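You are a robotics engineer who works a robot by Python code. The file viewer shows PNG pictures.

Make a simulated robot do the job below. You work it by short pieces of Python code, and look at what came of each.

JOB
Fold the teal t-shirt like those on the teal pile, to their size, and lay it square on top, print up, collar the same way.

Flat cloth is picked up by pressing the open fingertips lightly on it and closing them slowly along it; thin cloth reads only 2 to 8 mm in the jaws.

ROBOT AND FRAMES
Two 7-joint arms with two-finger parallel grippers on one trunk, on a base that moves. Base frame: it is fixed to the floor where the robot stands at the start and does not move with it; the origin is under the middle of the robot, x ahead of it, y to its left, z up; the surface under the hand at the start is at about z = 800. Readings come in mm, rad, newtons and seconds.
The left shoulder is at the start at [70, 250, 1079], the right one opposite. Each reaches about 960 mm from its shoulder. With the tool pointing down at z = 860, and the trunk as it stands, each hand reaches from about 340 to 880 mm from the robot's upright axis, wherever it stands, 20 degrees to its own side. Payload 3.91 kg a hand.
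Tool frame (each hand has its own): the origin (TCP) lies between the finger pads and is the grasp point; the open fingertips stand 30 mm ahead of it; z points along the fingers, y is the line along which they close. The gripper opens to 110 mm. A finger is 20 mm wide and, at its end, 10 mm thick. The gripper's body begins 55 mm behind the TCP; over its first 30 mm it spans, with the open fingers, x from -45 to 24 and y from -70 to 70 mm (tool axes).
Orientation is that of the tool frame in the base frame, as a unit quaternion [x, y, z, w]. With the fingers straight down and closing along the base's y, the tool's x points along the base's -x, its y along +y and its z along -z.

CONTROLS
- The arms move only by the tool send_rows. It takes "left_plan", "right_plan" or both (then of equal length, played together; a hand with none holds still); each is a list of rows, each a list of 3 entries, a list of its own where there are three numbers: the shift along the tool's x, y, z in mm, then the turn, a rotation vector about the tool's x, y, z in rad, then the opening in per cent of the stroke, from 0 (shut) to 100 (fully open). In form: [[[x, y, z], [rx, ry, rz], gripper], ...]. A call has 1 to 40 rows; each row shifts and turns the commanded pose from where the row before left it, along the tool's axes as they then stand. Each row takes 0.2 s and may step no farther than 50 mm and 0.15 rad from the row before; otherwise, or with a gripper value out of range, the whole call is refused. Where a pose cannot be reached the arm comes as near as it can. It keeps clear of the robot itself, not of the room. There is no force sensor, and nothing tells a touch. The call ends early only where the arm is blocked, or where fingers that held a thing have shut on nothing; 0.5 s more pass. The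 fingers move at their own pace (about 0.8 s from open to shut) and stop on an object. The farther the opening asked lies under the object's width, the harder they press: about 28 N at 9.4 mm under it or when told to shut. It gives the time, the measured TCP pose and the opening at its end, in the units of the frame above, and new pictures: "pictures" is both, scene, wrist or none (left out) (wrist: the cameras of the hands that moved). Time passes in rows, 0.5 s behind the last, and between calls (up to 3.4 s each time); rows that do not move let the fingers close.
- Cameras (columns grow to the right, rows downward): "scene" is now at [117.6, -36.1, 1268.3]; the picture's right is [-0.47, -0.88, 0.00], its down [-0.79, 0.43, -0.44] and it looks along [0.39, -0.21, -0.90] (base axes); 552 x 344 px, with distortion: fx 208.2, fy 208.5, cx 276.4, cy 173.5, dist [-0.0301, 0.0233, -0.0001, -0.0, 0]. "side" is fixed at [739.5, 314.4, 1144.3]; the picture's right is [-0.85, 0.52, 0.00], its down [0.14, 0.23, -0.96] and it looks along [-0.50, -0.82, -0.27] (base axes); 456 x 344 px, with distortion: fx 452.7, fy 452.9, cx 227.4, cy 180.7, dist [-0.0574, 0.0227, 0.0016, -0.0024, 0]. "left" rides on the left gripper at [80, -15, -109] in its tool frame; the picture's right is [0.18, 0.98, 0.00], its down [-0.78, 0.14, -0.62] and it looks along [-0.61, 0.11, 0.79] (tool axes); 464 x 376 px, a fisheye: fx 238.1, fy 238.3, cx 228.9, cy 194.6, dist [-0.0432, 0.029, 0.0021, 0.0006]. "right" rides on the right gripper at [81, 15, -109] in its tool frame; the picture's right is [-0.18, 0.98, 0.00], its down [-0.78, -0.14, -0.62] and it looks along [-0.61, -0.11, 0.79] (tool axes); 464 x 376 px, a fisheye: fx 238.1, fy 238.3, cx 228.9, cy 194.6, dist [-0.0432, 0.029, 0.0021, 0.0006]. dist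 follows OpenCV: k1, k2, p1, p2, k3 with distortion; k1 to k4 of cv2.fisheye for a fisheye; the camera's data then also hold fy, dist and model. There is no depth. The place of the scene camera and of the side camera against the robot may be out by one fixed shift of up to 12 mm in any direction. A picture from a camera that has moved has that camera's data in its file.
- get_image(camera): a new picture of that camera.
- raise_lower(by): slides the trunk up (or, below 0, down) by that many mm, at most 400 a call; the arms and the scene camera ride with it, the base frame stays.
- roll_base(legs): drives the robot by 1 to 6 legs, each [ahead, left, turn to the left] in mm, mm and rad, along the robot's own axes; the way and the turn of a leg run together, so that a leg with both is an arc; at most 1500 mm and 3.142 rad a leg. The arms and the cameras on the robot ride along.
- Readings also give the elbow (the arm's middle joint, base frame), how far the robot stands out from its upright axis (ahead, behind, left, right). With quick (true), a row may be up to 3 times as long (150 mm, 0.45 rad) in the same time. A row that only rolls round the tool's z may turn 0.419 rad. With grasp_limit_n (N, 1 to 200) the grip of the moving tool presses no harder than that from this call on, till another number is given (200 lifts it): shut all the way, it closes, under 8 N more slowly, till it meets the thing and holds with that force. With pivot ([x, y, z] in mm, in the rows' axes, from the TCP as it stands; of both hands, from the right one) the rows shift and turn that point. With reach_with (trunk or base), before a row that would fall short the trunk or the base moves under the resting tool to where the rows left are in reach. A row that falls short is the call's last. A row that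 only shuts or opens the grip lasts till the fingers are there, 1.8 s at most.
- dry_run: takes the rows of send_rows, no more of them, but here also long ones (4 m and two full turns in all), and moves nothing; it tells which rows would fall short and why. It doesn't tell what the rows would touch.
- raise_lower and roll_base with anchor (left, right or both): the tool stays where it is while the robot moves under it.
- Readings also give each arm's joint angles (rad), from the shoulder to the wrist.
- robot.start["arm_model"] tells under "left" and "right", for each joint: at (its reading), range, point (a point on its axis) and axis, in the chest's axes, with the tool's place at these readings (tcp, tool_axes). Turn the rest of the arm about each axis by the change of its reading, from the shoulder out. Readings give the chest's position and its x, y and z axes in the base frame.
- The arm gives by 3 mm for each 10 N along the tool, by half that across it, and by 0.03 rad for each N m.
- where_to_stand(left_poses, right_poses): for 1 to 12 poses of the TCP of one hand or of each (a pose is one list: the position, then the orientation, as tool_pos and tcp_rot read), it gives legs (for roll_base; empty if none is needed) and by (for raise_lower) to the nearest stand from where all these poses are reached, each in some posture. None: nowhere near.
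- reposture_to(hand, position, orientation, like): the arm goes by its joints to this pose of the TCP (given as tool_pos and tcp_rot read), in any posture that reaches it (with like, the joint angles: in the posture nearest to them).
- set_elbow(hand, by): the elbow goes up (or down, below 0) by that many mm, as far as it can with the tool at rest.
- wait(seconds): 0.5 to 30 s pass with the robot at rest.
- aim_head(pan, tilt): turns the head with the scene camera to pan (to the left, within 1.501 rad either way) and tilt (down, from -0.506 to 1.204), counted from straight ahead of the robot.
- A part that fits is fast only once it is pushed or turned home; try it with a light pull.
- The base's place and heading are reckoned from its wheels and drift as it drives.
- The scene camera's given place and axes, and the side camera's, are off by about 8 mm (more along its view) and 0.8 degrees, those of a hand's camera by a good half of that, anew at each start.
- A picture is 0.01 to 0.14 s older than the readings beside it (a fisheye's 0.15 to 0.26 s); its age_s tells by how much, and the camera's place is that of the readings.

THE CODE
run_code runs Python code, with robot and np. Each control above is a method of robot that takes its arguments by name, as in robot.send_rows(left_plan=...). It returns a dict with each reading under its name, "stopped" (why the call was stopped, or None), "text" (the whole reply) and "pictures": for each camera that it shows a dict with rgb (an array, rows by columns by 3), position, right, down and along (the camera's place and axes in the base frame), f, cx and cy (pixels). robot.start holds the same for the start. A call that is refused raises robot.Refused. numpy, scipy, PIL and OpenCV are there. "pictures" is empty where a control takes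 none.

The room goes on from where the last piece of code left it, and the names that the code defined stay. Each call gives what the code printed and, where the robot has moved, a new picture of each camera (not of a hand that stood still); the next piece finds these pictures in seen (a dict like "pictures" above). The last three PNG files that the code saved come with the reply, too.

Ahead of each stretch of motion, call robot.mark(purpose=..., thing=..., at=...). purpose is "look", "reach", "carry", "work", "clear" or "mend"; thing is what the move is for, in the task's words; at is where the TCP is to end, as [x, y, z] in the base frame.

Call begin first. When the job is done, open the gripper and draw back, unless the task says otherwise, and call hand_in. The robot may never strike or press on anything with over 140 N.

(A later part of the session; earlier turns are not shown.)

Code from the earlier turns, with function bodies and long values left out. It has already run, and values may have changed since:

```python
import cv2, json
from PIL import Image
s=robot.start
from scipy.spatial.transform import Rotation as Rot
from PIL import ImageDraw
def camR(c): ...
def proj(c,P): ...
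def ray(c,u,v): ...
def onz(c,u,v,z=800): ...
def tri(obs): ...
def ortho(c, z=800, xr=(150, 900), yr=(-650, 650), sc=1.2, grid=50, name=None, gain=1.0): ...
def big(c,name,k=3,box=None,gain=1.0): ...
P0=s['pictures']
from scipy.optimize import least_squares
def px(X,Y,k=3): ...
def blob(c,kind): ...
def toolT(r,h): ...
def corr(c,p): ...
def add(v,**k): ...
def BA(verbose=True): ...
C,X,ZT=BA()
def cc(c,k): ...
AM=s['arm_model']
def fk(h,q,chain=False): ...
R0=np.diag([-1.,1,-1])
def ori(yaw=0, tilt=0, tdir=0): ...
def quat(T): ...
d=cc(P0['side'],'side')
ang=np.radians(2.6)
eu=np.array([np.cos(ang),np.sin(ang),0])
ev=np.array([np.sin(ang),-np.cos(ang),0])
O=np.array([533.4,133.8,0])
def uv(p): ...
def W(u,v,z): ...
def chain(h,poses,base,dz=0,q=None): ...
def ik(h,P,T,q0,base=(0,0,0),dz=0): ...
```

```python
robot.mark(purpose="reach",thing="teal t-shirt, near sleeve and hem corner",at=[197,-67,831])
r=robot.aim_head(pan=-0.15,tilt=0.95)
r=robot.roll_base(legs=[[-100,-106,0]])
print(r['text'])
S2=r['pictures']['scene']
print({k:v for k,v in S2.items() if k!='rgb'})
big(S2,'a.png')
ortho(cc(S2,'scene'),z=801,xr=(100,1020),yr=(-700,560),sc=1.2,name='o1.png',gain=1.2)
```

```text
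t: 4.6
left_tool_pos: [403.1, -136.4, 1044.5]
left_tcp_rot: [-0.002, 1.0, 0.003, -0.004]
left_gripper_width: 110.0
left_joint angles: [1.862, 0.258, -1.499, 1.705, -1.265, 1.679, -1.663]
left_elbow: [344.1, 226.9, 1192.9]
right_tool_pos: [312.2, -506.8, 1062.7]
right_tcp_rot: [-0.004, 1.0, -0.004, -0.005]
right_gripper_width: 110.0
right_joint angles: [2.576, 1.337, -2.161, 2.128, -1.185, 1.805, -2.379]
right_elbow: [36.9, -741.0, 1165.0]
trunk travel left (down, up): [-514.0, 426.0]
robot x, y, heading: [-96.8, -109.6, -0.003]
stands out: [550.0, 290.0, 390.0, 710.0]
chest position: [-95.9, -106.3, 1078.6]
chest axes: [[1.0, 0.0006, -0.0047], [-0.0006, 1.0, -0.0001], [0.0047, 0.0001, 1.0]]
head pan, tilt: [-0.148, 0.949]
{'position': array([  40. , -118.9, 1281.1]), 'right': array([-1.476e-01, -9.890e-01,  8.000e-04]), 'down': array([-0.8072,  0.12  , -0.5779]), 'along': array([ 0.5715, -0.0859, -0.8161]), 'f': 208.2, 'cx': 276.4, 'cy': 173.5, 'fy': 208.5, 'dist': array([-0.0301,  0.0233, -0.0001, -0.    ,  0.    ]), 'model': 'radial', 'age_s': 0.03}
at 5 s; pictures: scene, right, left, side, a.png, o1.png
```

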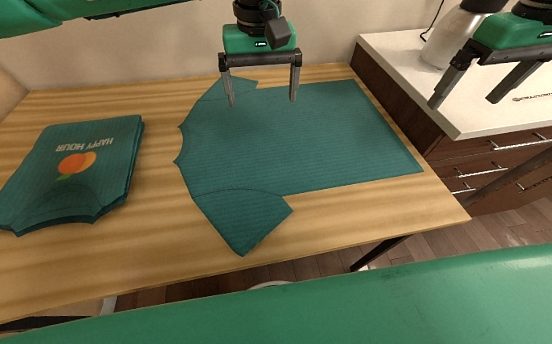

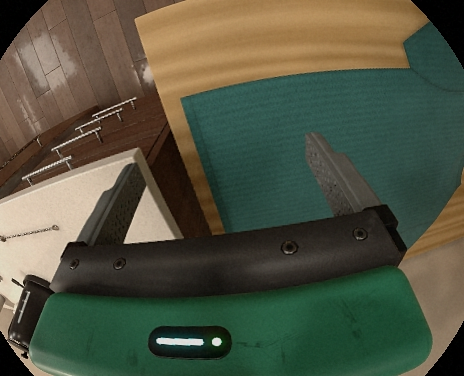

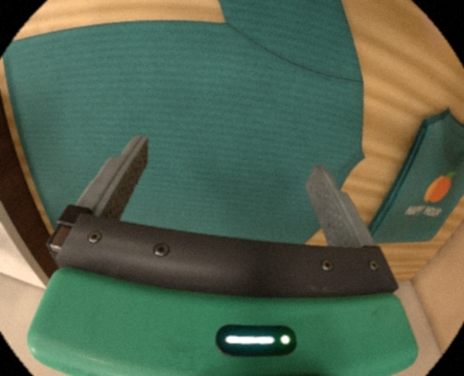

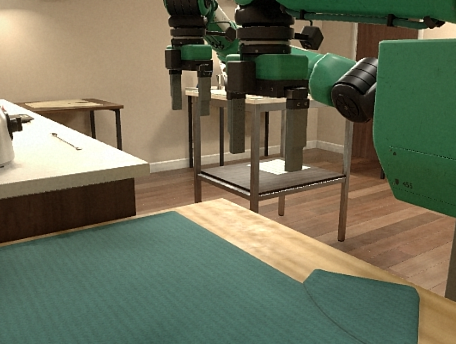

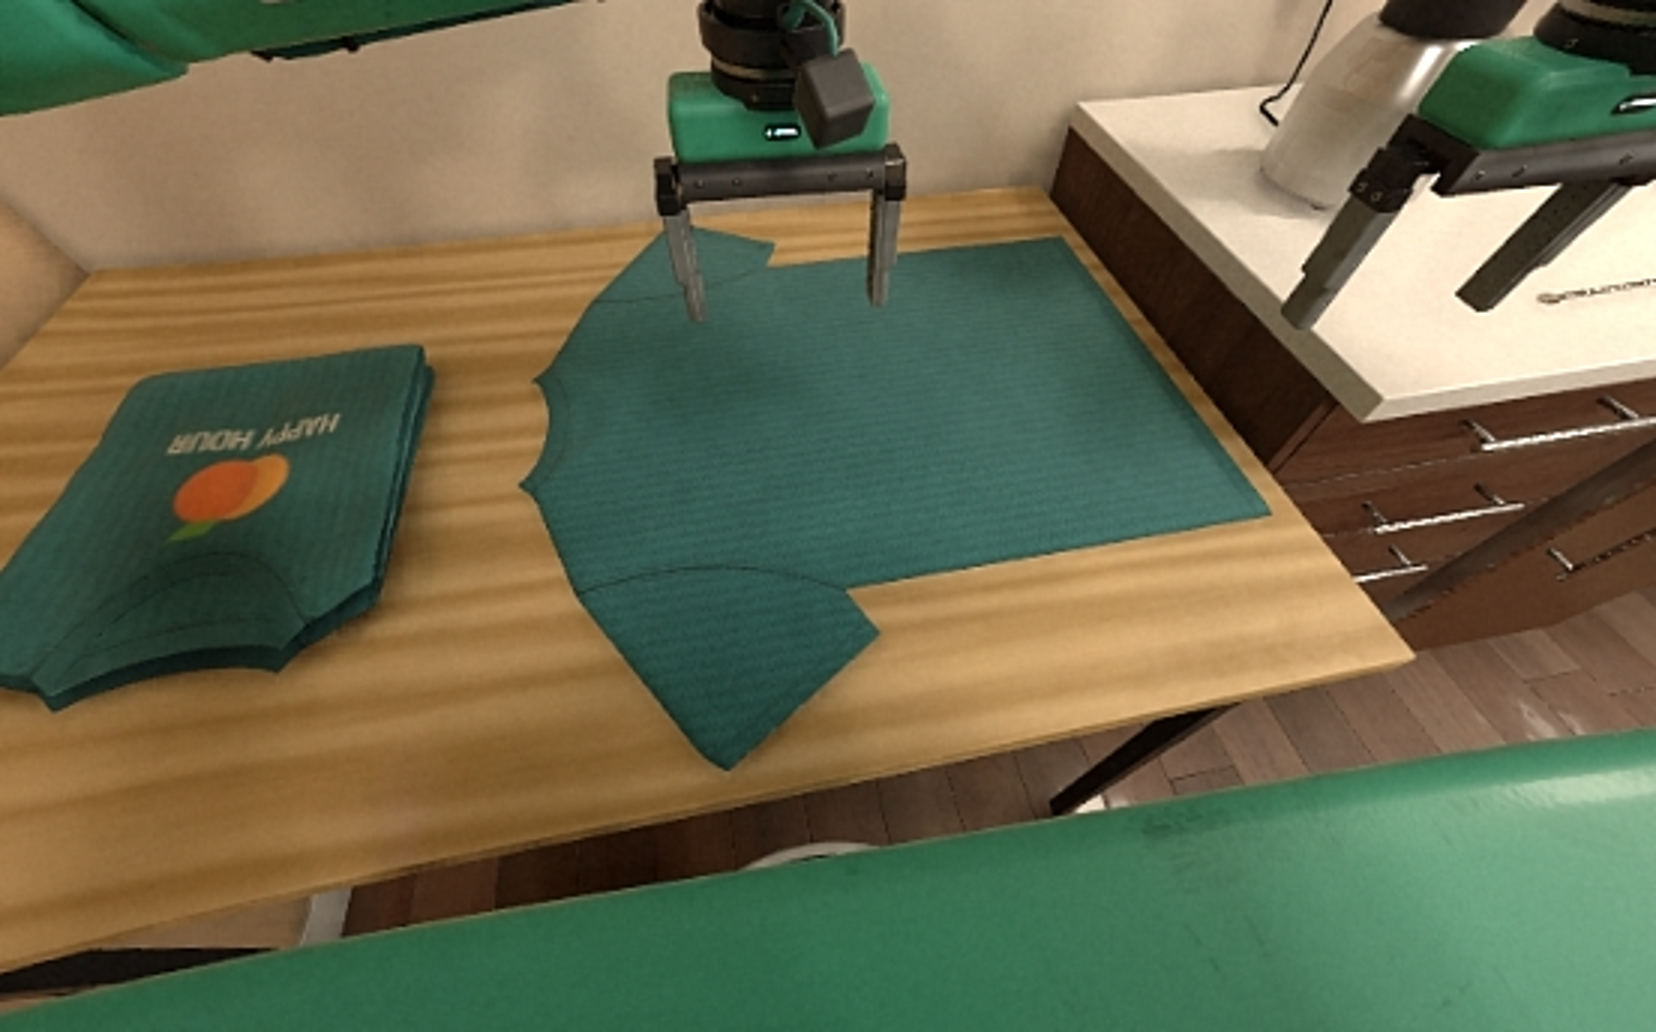

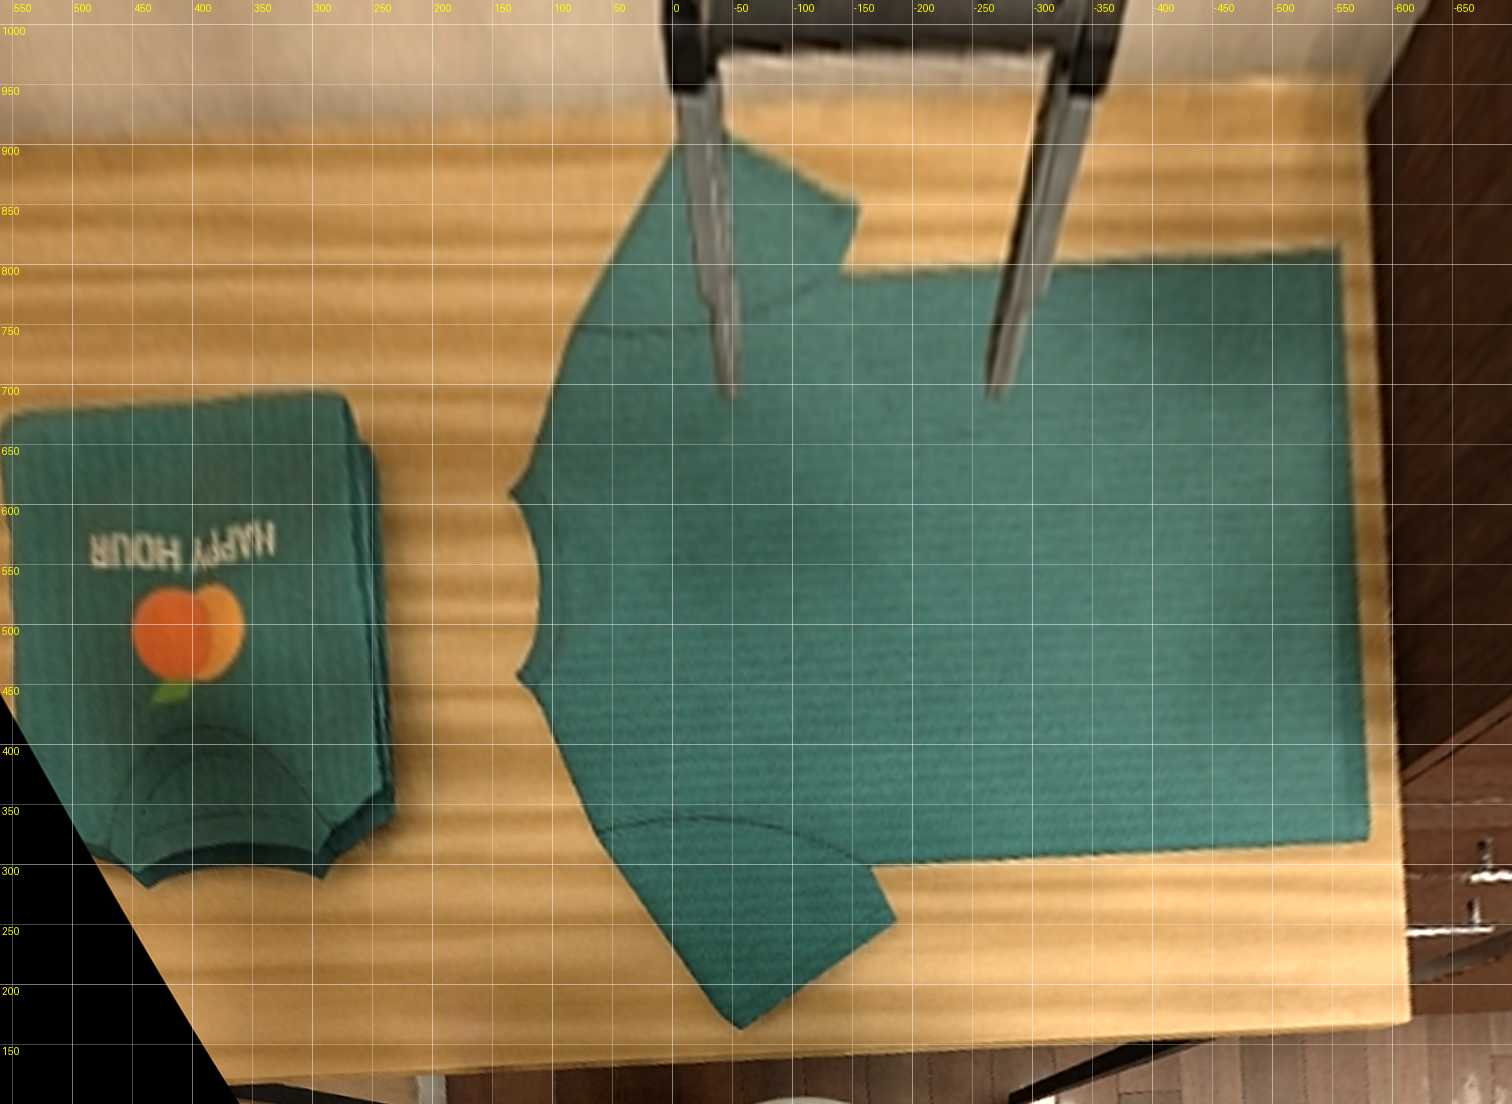

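```python
c2=cc(S2,'scene')
print('counter back corner',onz(c2,*px(1079,103),905),'front corner',onz(c2,*px(1383,400),905),'kettle',onz(c2,*px(1262,175),905),onz(c2,*px(1320,210),905))
for n,p in dict(sN=(727,771),tN=(879,633),aN=(847,590),hN=(1271,514),hF=(1063,237),tF=(775,243),aF=(767,267),cN=(519,485),cF=(533,380),tabFR=(1042,187),tabFL=(90,270),tabNR=(1414,656)).items():
    q=onz(c2,*px(*p),801);print(n,np.round(q),uv(q))
last=r
CMD={}
def sync(r):
    for h in ('left','right'):
        p,T=toolT(r,h);CMD[h]=(p,T,CMD[h][2] if h in CMD else 100)
sync(r)
def mkrows(h,poses,start=None):
    p,T,g=start or CMD[h];rows=[]
    for P,Tn,gn in poses:
        P=np.asarray(P,float)
        rows.append([(T.T@(P-p)).tolist(),Rot.from_matrix(T.T@Tn).as_rotvec().tolist(),float(gn)]);p,T=P,Tn
    return rows
def slerp(A,B,t): return A@Rot.from_rotvec(Rot.from_matrix(A.T@B).as_rotvec()*t).as_matrix()
def ease(n): 
    t=np.arange(1,n+1)/n; return 0.5*t+0.5*(0.5-0.5*np.cos(np.pi*t))
def seg(a,b,n,ctrl=None,lin=False):
    out=[]
    for t in (np.arange(1,n+1)/n if lin else ease(n)):
        P=(1-t)*np.asarray(a[0],float)+t*np.asarray(b[0],float) if ctrl is None else (1-t)**2*np.asarray(a[0],float)+2*t*(1-t)*np.asarray(ctrl,float)+t*t*np.asarray(b[0],float)
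        out.append((P,slerp(a[1],b[1],t),(1-t)*a[2]+t*b[2]))
    return out
def tip(P,T,g): return (np.asarray(P,float)-30*T[:,2],T,g)   # pose from the fingertip point
def check(L=None,R=None):
    kw={}
    for h,p in (('left',L),('right',R)):
        if p:
            rw=mkrows(h,p);kw[h+'_plan']=rw
            print(h,len(rw),'max step',round(max(np.linalg.norm(x[0]) for x in rw),1),round(max(np.linalg.norm(x[1]) for x in rw),3))
    print(robot.dry_run(**kw)['text'])
def go(L=None,R=None,**kw):
    global last
    for h,p in (('left',L),('right',R)):
        if p: kw[h+'_plan']=mkrows(h,p)
    r=robot.send_rows(**kw);last=r
    for h,p in (('left',L),('right',R)):
        if p: CMD[h]=(np.asarray(p[-1][0],float),p[-1][1],p[-1][2])
    rep(r);return r
def rep(r):
    print('t',r['t'],'stopped',r['stopped'],'base',r['robot x, y, heading'],'chest z',r['chest position'][2])
    for h in ('left','right'):
        p,T=toolT(r,h)
        print(' ',h,np.round(p,1),'meas-cmd',np.round(p-CMD[h][0],1),np.round(Rot.from_matrix(T@CMD[h][1].T).as_rotvec(),3),'grip',r[h+'_gripper_width'],'elbow',np.round(r[h+'_elbow']),'q',np.round(r[h+'_joint angles'],2))
A=2.6
aL=tip(W(-342,182,845),ori(90+A),52); aR=tip(W(-214,681,845),ori(-90+A),52)
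L=seg(CMD['left'],aL,16,ctrl=[230,-80,1010]);R=seg(CMD['right'],aR,16,ctrl=[330,-540,1000])
L2=L+[tip(W(-342,182,801),ori(90+A),52),tip(W(-140,182,960),ori(90+A,15,180),0),tip(W(45,182,815),ori(90+A,32,180),0)]
R2=R+[tip(W(-214,681,801),ori(-90+A),52),tip(W(-140,681,850),ori(-90+A,15,180),0),tip(W(-85,681,815),ori(-90+A,32,180),0)]
check(L,R);check(L2,R2)
```

```text
counter back corner [ 974.35862216 -611.10504251  905.        ] front corner [ 356.37651454 -638.43163684  905.        ] kettle [ 740.86172124 -754.70199953  905.        ] [ 653.7859211  -774.87549884  905.        ]
sN [162. -57. 801.] [-379.6  173.6]
tN [ 253. -186.  801.] [-294.1  307.2]
aN [ 297. -167.  801.] [-249.6  289.6]
hN [ 320. -579.  801.] [-245.3  702.3]
hF [ 810. -558.  801.] [244.8 703.5]
tF [ 848. -157.  801.] [300.6 304.7]
aF [ 791. -141.  801.] [245.1 286.3]
cN [457. 129. 801.] [-76.7   0.9]
cF [609. 136. 801.] [75.8  1.6]
tabFR [ 950. -578.  801.] [384.  729.6]
tabFL [894. 712. 801.] [ 386.3 -560.9]
tabNR [ 170. -614.  801.] [-396.7  730.3]
left 16 max step 22.7 0.129
right 16 max step 16.5 0.123
every row is in reach
left 19 max step 262.6 0.297
right 19 max step 94.8 0.297
every row is in reach
at 5 s; pictures: scene, side
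```

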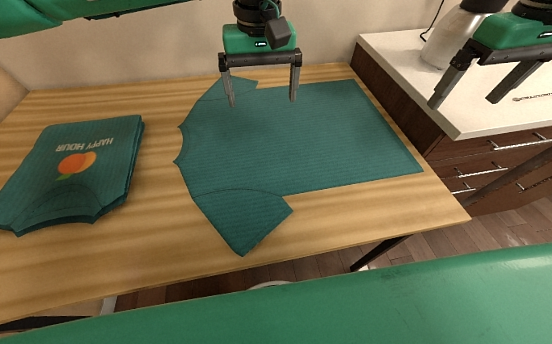

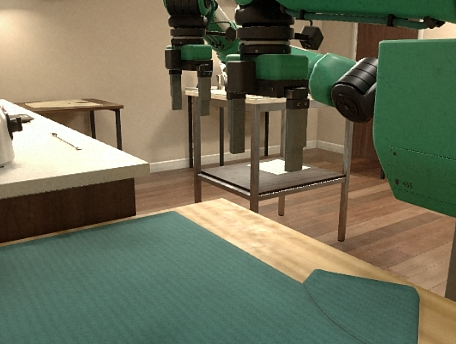

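```python
robot.mark(purpose="reach",thing="teal t-shirt, near sleeve and hem corner",at=W(-342,182,831).tolist())
aL=tip(W(-342,180,835),ori(90+A),52); aR=tip(W(-212,682,835),ori(-90+A),52)
L=seg(CMD['left'],aL,15,ctrl=[220,-70,1000]);R=seg(CMD['right'],aR,15,ctrl=[340,-550,1000])
r=go(L,R,pictures='both')
def overlay(c,name,pts,k=3,gain=1.2,box=None):
    I=Image.fromarray(np.clip(c['rgb']*gain,0,255).astype(np.uint8)).resize((c['rgb'].shape[1]*k,c['rgb'].shape[0]*k),Image.BICUBIC);D=ImageDraw.Draw(I)
    for P,col in pts:
        q=(proj(c,P)+.5)*k-.5
        if len(q)==1: D.ellipse([q[0,0]-3,q[0,1]-3,q[0,0]+3,q[0,1]+3],outline=col)
        else: D.line([tuple(a) for a in q],fill=col)
    if box: I=I.crop([b*k for b in box])
    I.save(name)
def feet(r,h,z=None):
    p,T=toolT(r,h);w=r[h+'_gripper_width']/2;out=[]
    for sg in (1,-1):
        Q=np.array([p+T@[x,sg*(w+y),30] for x,y in [(-10,0),(10,0),(10,10),(-10,10),(-10,0)]])
        out.append((Q,'yellow'))
        if z is not None:
            Q2=Q.copy();Q2[:,2]=z;out.append((Q2,'red'))
    return out
for h,n in (('left','a.png'),('right','b.png')):
    overlay(cc(r['pictures'][h],h),n,feet(r,h,801)+[(X[k],'cyan') for k in ('hN','sN','aN','tN')])
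overlay(cc(r['pictures']['side'],'side'),'c.png',feet(r,'left',801)+feet(r,'right',801))
Ra=r
```

```text
t 8.9 stopped None base [-96.9, -109.7, -0.003] chest z 1079.1
  left [197.6 -63.7 865.9] meas-cmd [-2.3 -2.2  0.9] [0.003 0.003 0.003] grip 56.0 elbow [ 343.  259. 1165.] q [ 1.81  0.34 -1.84  2.43 -1.57  1.28  0.53]
  right [ 350.2 -557.4  866.5] meas-cmd [-2.4 -0.3  1.5] [ 0.004 -0.004 -0.   ] grip 56.0 elbow [  33. -751. 1101.] q [ 2.06  1.44 -2.16  2.07 -1.57  1.45 -1.  ]
Traceback (most recent call last):
  File "code12", line 24, in <module>
    overlay(cc(r['pictures']['side'],'side'),'c.png',feet(r,'left',801)+feet(r,'right',801))
               ~~~~~~~~~~~~~^^^^^^^^
KeyError: 'side'
at 9 s; pictures: scene, right, left, side, a.png, b.png
```

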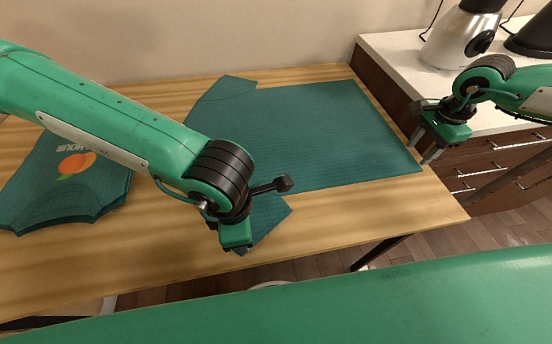

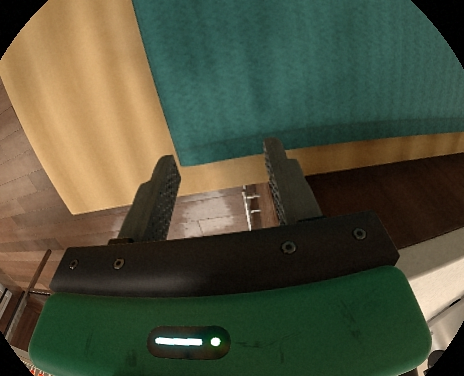

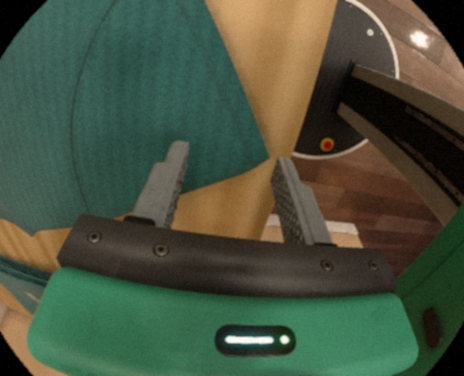

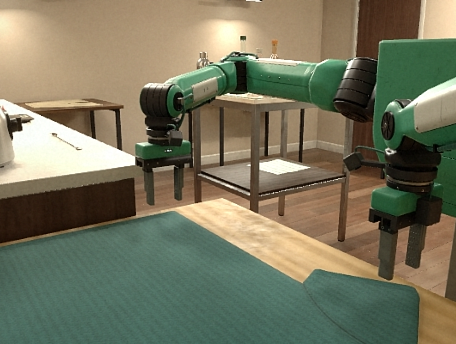

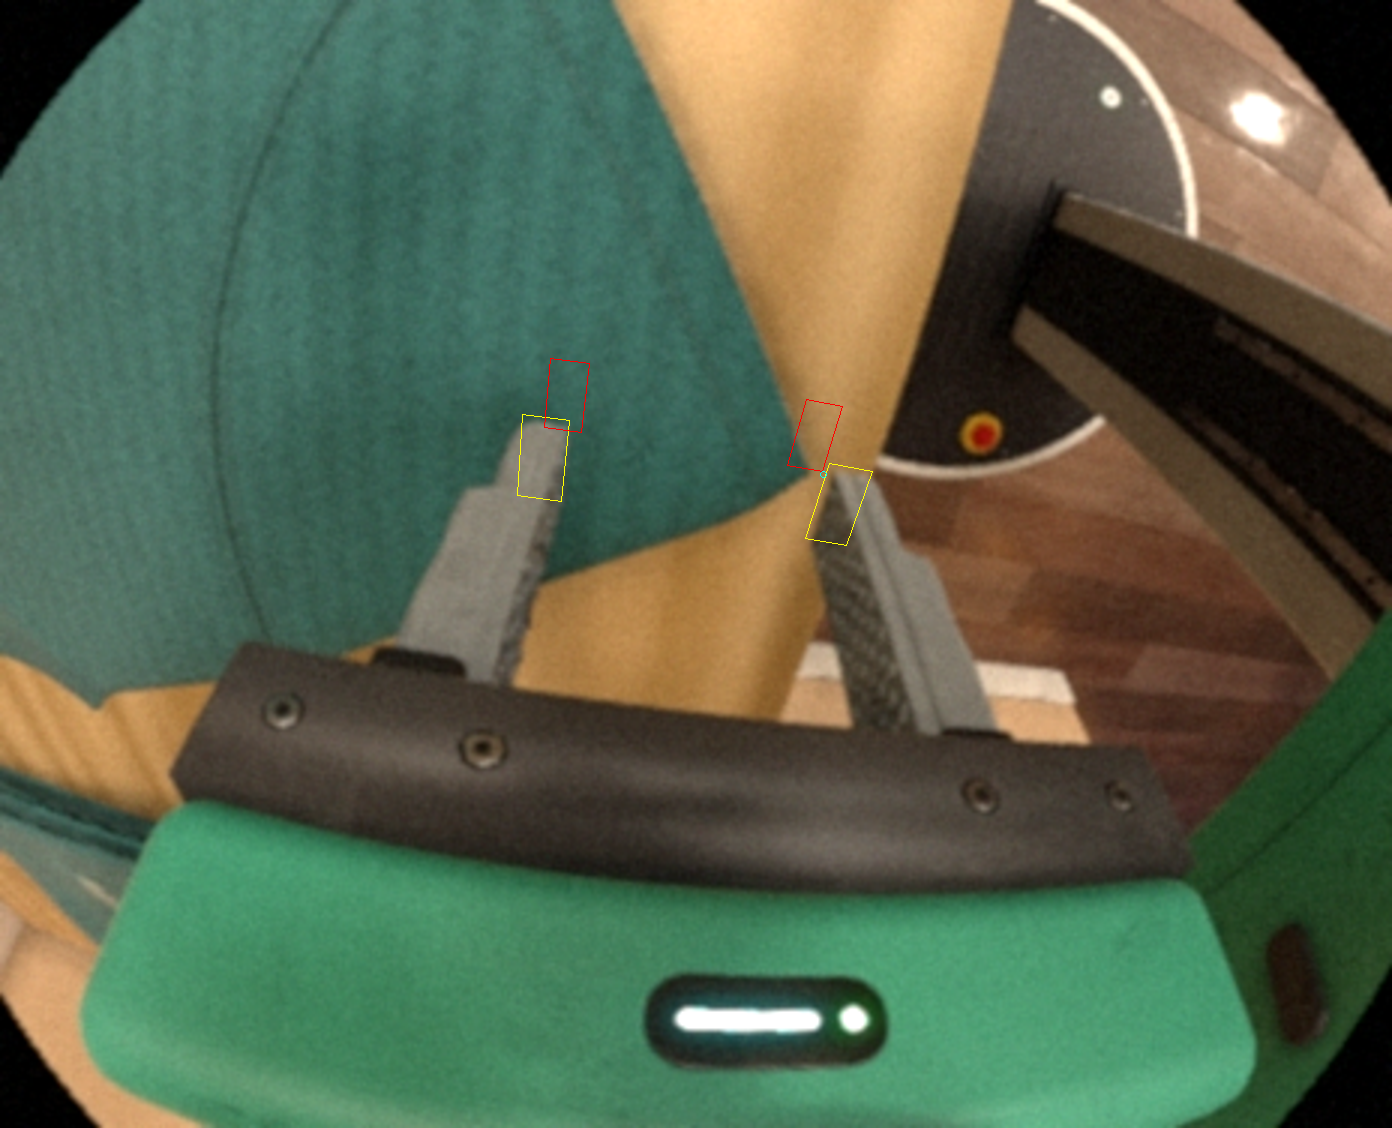

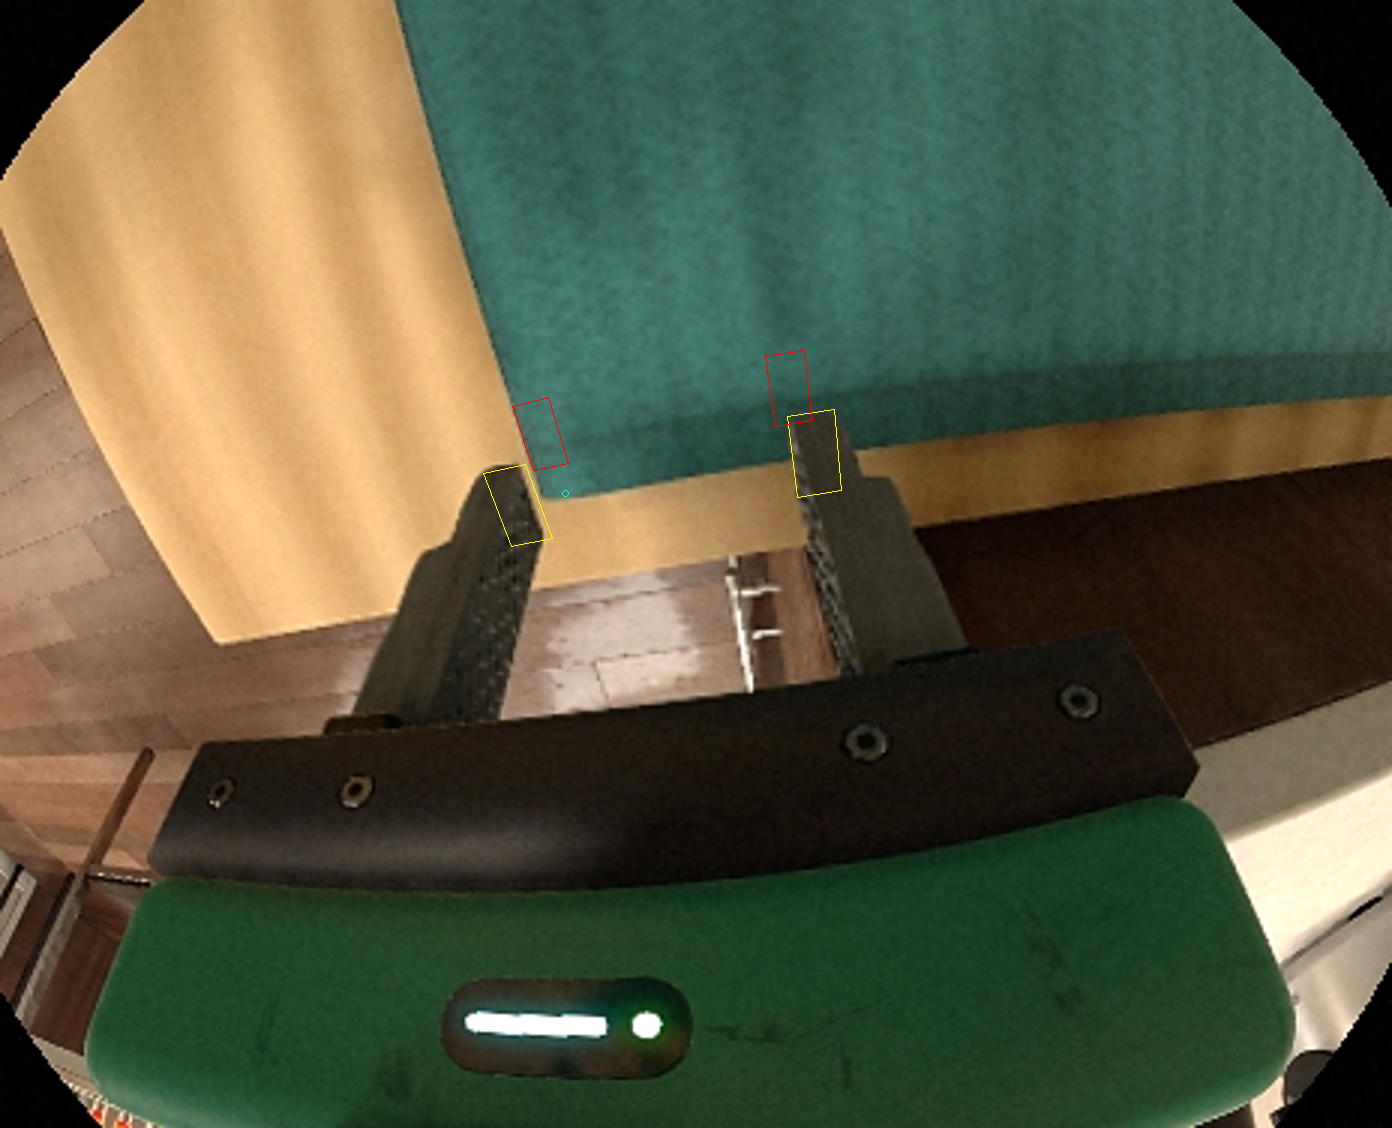

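```python
sync(Ra)
gL=tip(W(-331,179,799.5),ori(90+A),52); gR=tip(W(-213,682,799.5),ori(-90+A),52)
def down(a,b,n=5):
    out=[]
    for t,u in zip([.35,.65,.85,.95,1],[.55,.9,1,1,1]):
        P=a[0]+(b[0]-a[0])*np.array([u,u,t]);out.append((P,slerp(a[1],b[1],u),a[2]+(b[2]-a[2])*u))
    return out
r=go(down(CMD['left'],gL),down(CMD['right'],gR),pictures='wrist')
for h,n in (('left','a.png'),('right','b.png')):
    overlay(cc(r['pictures'][h],h),n,feet(r,h,801),k=5,box=(120,80,350,260))
```

```text
Traceback (most recent call last):
  File "code13", line 2, in <module>
    sync(Ra)
         ^^
NameError: name 'Ra' is not defined
at 9 s; pictures: none, as the robot has not moved
```

```python
Ra=last;sync(Ra)
gL=tip(W(-331,179,799.5),ori(90+A),52); gR=tip(W(-213,682,799.5),ori(-90+A),52)
def down(a,b,n=5):
    out=[]
    for t,u in zip([.35,.65,.85,.95,1],[.55,.9,1,1,1]):
        P=a[0]+(b[0]-a[0])*np.array([u,u,t]);out.append((P,slerp(a[1],b[1],u),a[2]+(b[2]-a[2])*u))
    return out
r=go(down(CMD['left'],gL),down(CMD['right'],gR),pictures='wrist')
for h,n in (('left','a.png'),('right','b.png')):
    overlay(cc(r['pictures'][h],h),n,feet(r,h,801),k=5,box=(120,80,350,260))
```

```text
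t 10.2 stopped None base [-96.9, -109.7, -0.003] chest z 1078.2
  left [210.8 -59.8 831.6] meas-cmd [-0.1  0.2  2.1] [-0.007 -0.004  0.003] grip 56.0 elbow [ 345.  265. 1142.] q [ 1.76  0.35 -1.93  2.4  -1.68  1.24  0.51]
  right [ 351.6 -557.6  831.6] meas-cmd [ 0.  -0.4  2.1] [-0.004 -0.002 -0.   ] grip 56.0 elbow [  41. -750. 1098.] q [ 1.99  1.43 -2.18  2.06 -1.62  1.37 -1.  ]
at 10 s; pictures: scene, right, left, side, a.png, b.png
```

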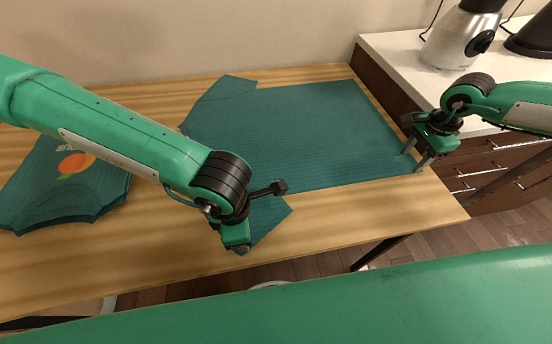

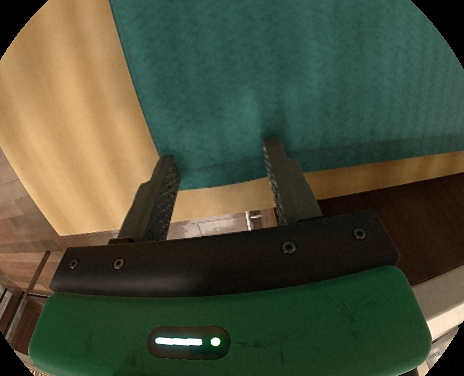

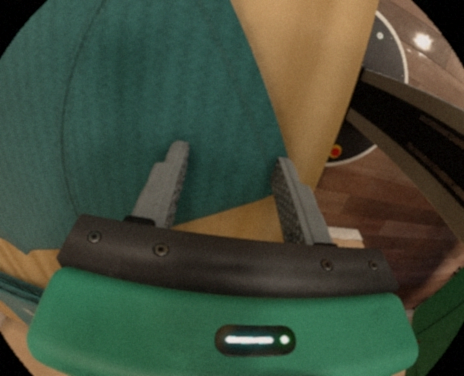

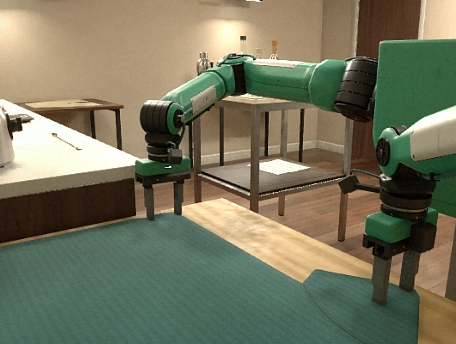

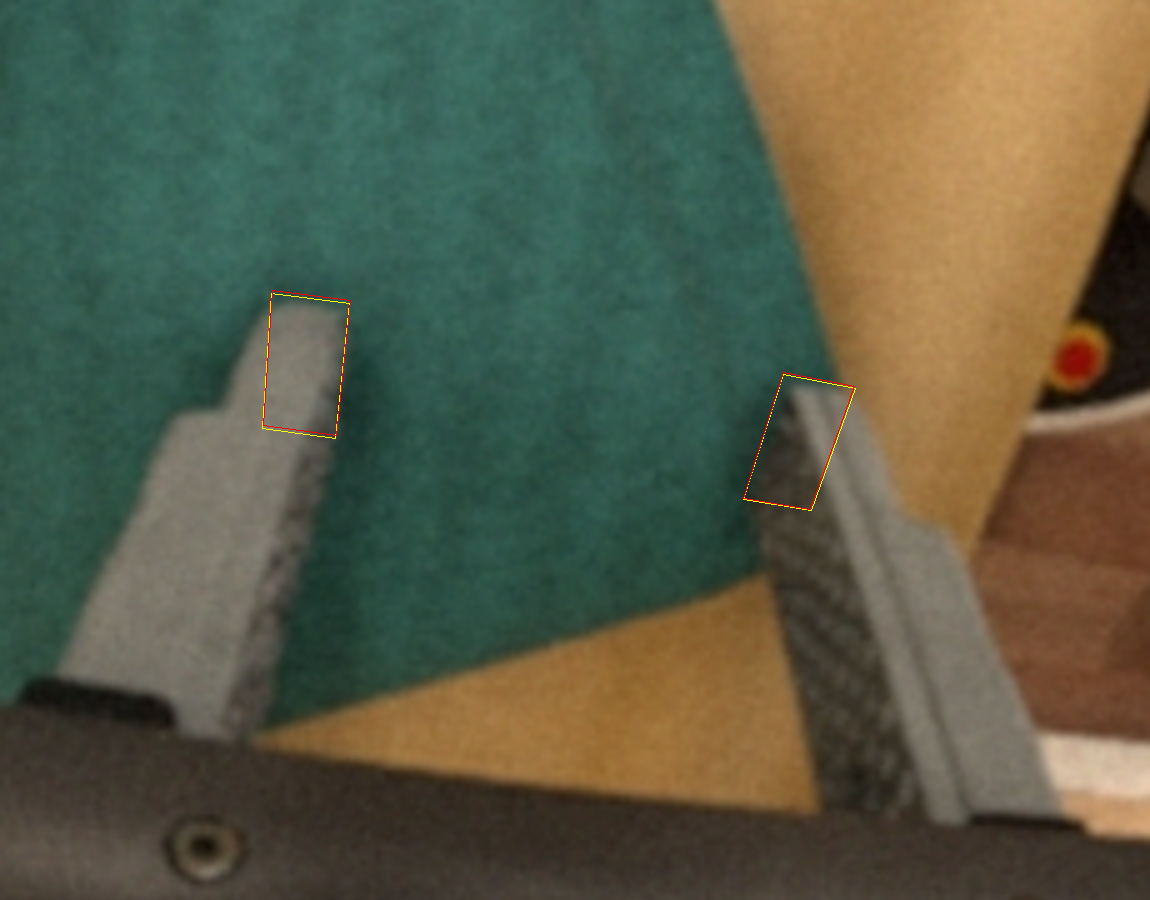

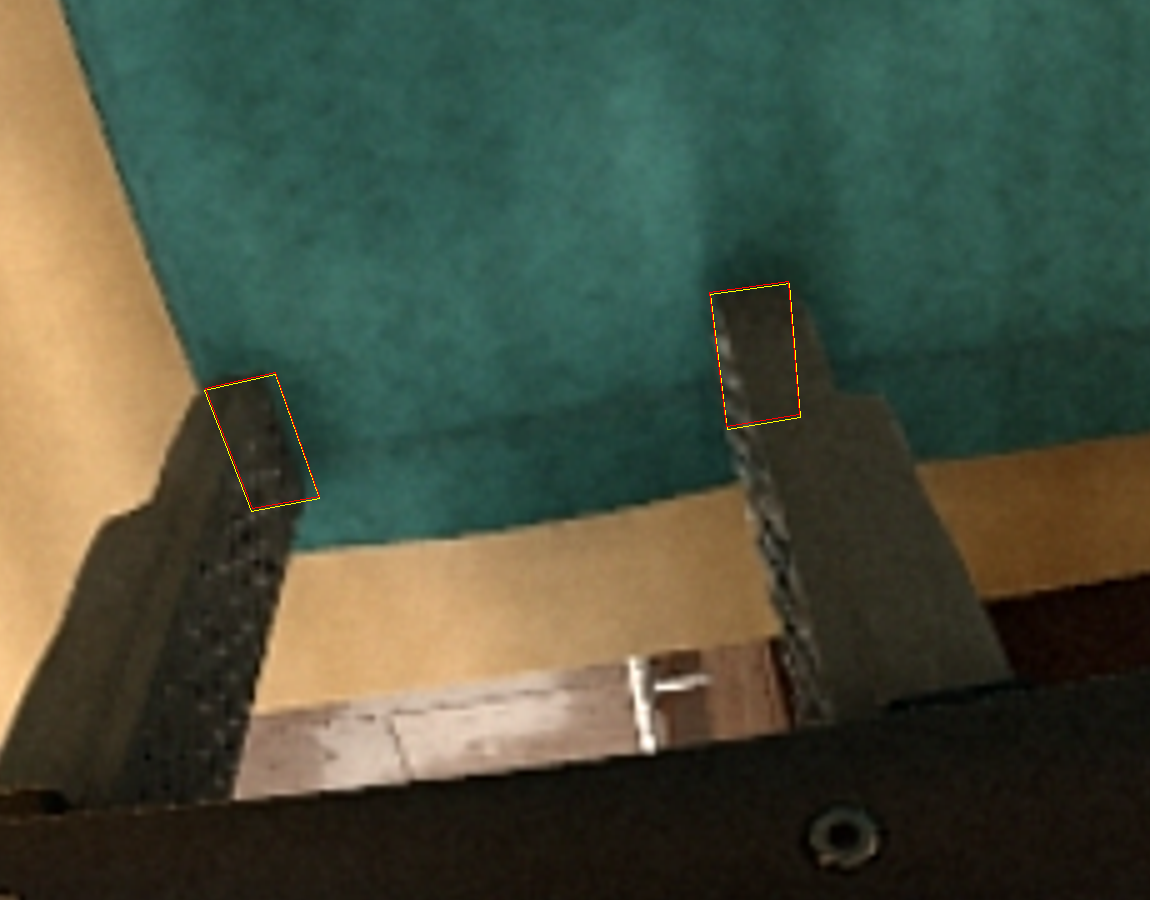

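```python
def closing(h,dirv,frac=1.0,n=8):
    p,T,g=CMD[h];out=[]
    for gg in list(np.linspace(g,11.5,n)[1:])+[0,0]:
        sh=(g-gg)*1.1/2 if gg>0 else g*1.1/2-2
        out.append((p+np.asarray(dirv)*sh*frac,T,gg))
    return out
r=go(closing('left',eu),closing('right',eu),pictures='wrist')
big(r['pictures']['left'],'a.png',3,gain=1.3);big(r['pictures']['right'],'b.png',3,gain=1.5)
```

```text
t 12.2 stopped None base [-96.9, -109.7, -0.003] chest z 1078.0
  left [236.9 -58.4 831.5] meas-cmd [-0.5  0.4  2. ] [-0.004 -0.002 -0.006] grip 4.8 elbow [ 341.  277. 1142.] q [ 1.76  0.39 -1.93  2.34 -1.65  1.24  0.41]
  right [ 376.9 -556.9  831.6] meas-cmd [-1.2 -0.9  2.1] [ 0.001 -0.001  0.003] grip 5.2 elbow [  66. -744. 1106.] q [ 1.96  1.36 -2.17  1.98 -1.58  1.34 -1.02]
at 12 s; pictures: scene, right, left, side, a.png, b.png
```

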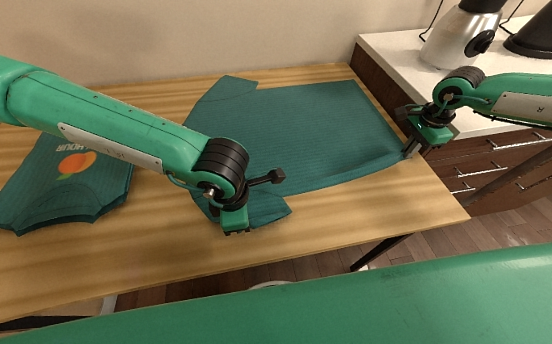

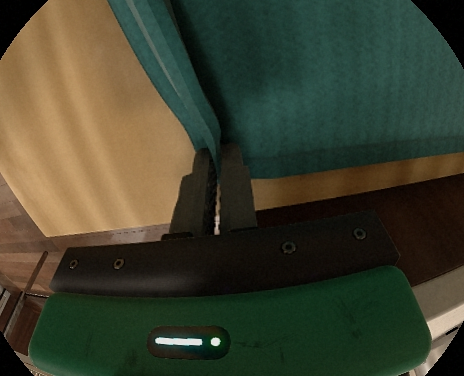

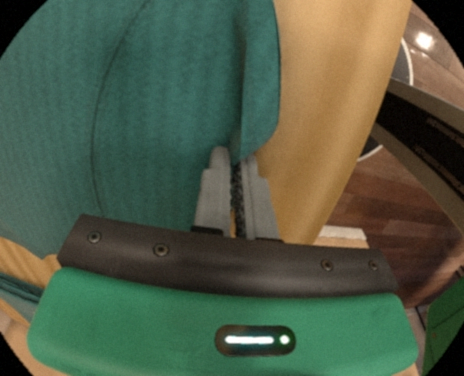

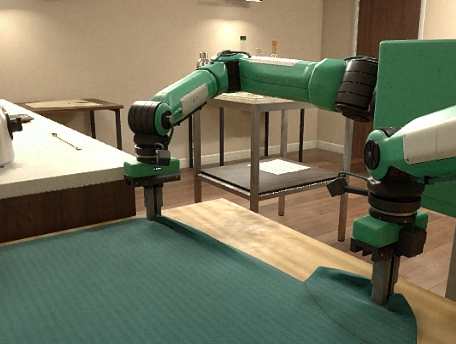

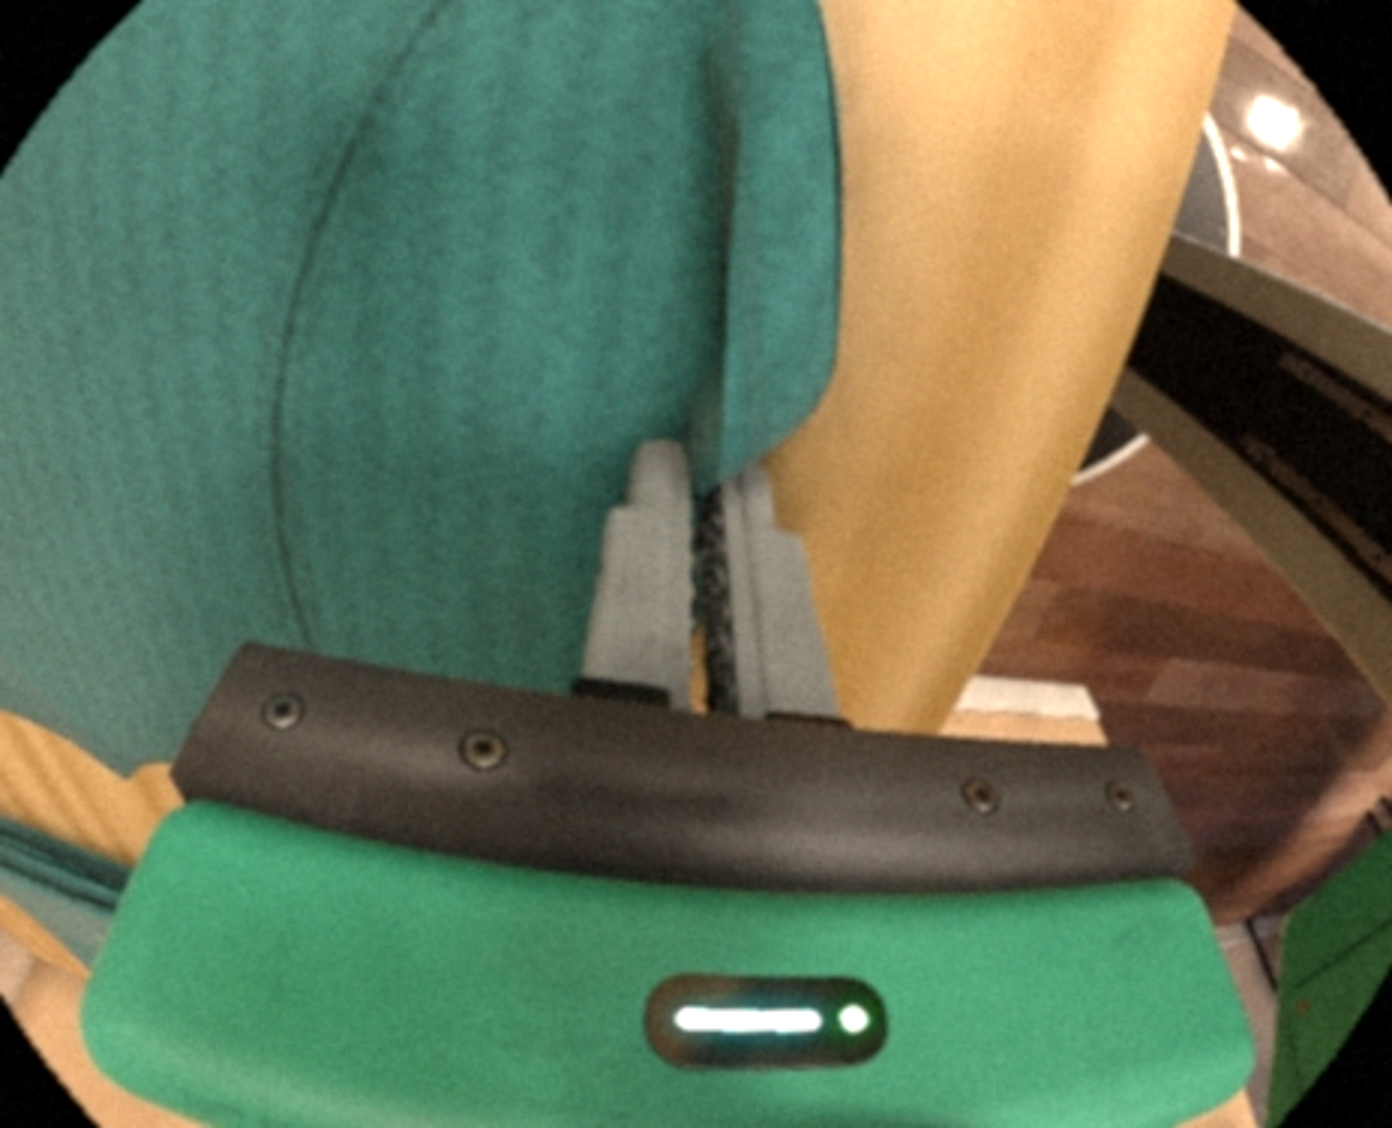

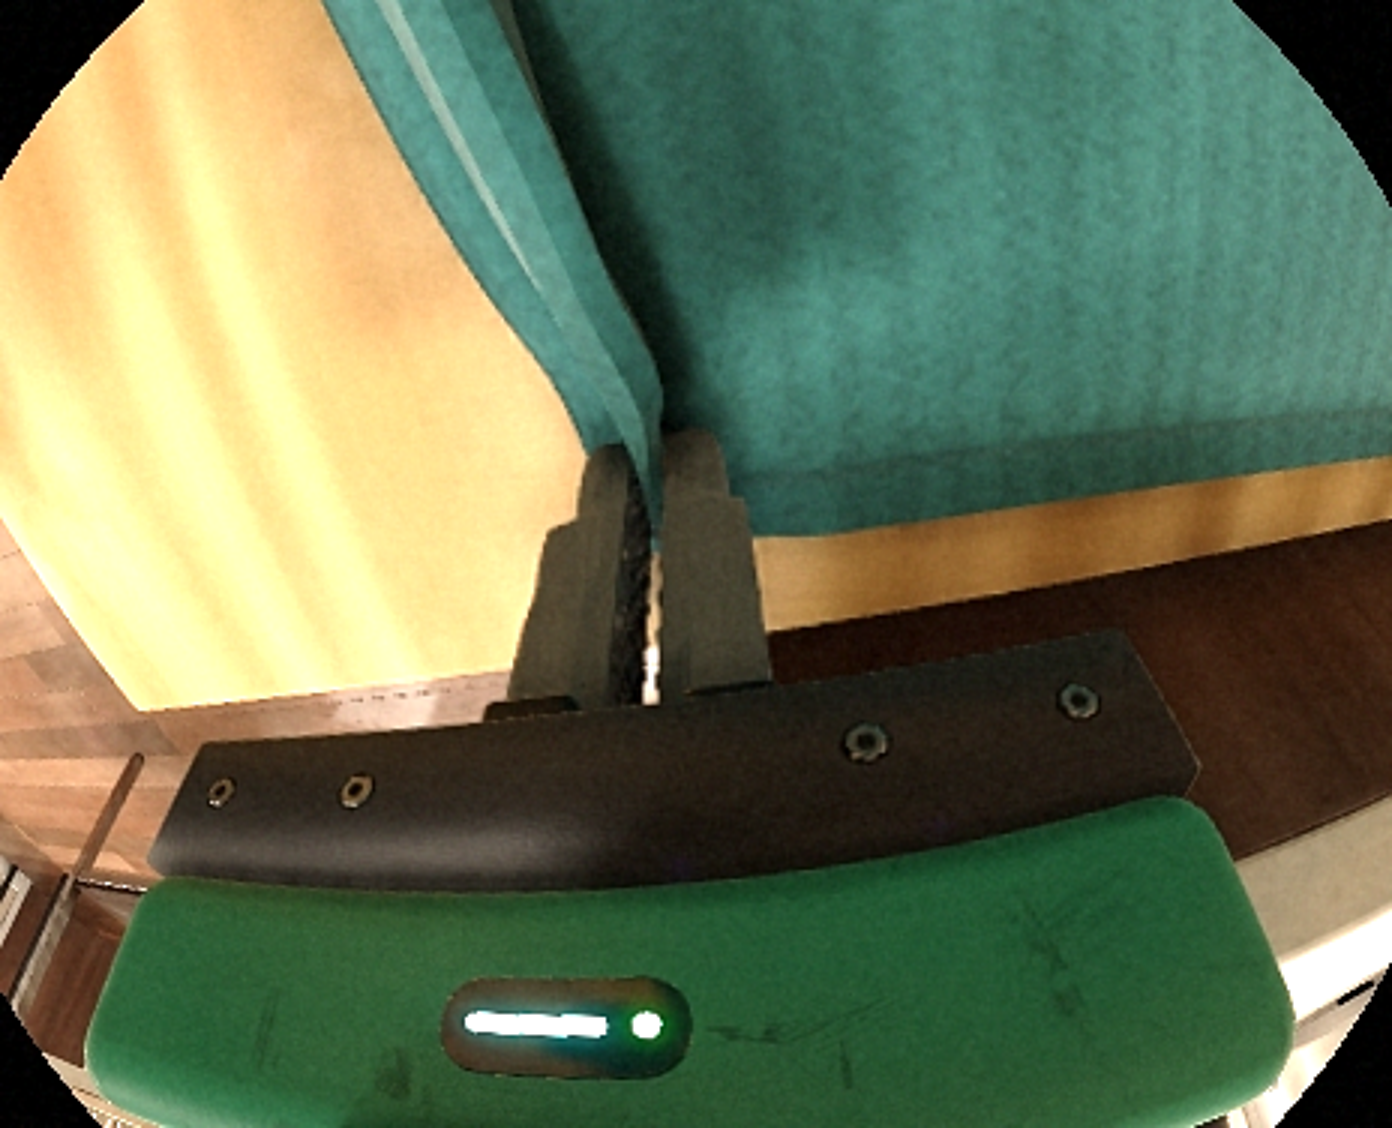

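```python
def tipof(h): p,T,g=CMD[h]; return p+30*T[:,2]
def arc(h,uend,zend,peak,yaw,tilt,tdir,n=16,vend=None):
    t0=tipof(h);u0,v0=uv(t0);out=[];vend=v0 if vend is None else vend
    for t in ease(n):
        ph=np.pi*t
        u=u0+(uend-u0)*(1-np.cos(ph))/2;z=t0[2]+(zend-t0[2])*t+peak*np.sin(ph)
        k=np.clip((t-0.3)/0.62,0,1);k=k*k*(3-2*k)*.5+.5*k
        out.append(tip(W(u,v0+(vend-v0)*t,z),ori(yaw,tilt*k,tdir),0))
    return out
L=arc('left',8,824,138,90+A,38,180+A);R=arc('right',-104,820,48,-90+A,40,180+A)
check(L,R)
robot.mark(purpose="work",thing="teal t-shirt, near side",at=L[-1][0].tolist())
t=robot.dry_run(left_plan=mkrows('left',L),right_plan=mkrows('right',R))['text']
if 'every row' in t:
    r=go(L,R,pictures='both')
    big(r['pictures']['left'],'a.png',2,gain=1.3);big(r['pictures']['right'],'b.png',2,gain=1.5)
def orthoUV(c,name,z=803,ur=(-420,420),vr=(-80,760),sc=1.5,gain=1.4,lines=(-139,139)):
    H=int((ur[1]-ur[0])*sc);Wd=int((vr[1]-vr[0])*sc)
    vv,uu=np.meshgrid(vr[0]+np.arange(Wd)/sc,ur[1]-np.arange(H)/sc)
    P=O+uu.reshape(-1,1)*eu+vv.reshape(-1,1)*ev+np.array([0,0,z])
    m=proj(c,P).astype(np.float32)
    im=cv2.remap(c['rgb'],m[:,0].reshape(H,Wd),m[:,1].reshape(H,Wd),cv2.INTER_CUBIC)
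    I=Image.fromarray(np.clip(im*gain,0,255).astype(np.uint8));D=ImageDraw.Draw(I,'RGBA')
    for u in range(int(np.ceil(ur[0]/50)*50),ur[1]+1,50):
        y=(ur[1]-u)*sc;D.line([(0,y),(Wd,y)],fill=(255,255,255,50));D.text((2,y+1),str(u),fill=(255,255,0,255))
    for v in range(int(np.ceil(vr[0]/50)*50),vr[1]+1,50):
        x=(v-vr[0])*sc;D.line([(x,0),(x,H)],fill=(255,255,255,50));D.text((x+2,2),str(v),fill=(255,255,0,255))
    for u in lines:
        y=(ur[1]-u)*sc;D.line([(0,y),(Wd,y)],fill=(255,0,0,140))
    I.save(name)
orthoUV(cc(last['pictures']['scene'],'scene'),'c.png',z=806)
```

```text
left 16 max step 42.0 0.104
right 16 max step 13.4 0.11
every row is in reach
t 15.9 stopped None base [-96.9, -109.7, -0.003] chest z 1079.0
  left [569.1 -44.5 849.3] meas-cmd [ 1.1 -0.7  1.7] [-0.001 -0.005 -0.   ] grip 4.5 elbow [ 369.  155. 1062.] q [ 1.54  0.08 -1.79  0.69 -1.01  1.92 -0.88]
  right [ 479.9 -551.8  841.8] meas-cmd [ 0.2 -0.5 -1.2] [-0.008  0.003 -0.   ] grip 5.0 elbow [ 260. -629. 1117.] q [ 1.74  0.79 -2.14  1.18 -1.11  1.89 -1.31]
at 16 s; pictures: scene, right, left, side, a.png, b.png, c.png
```

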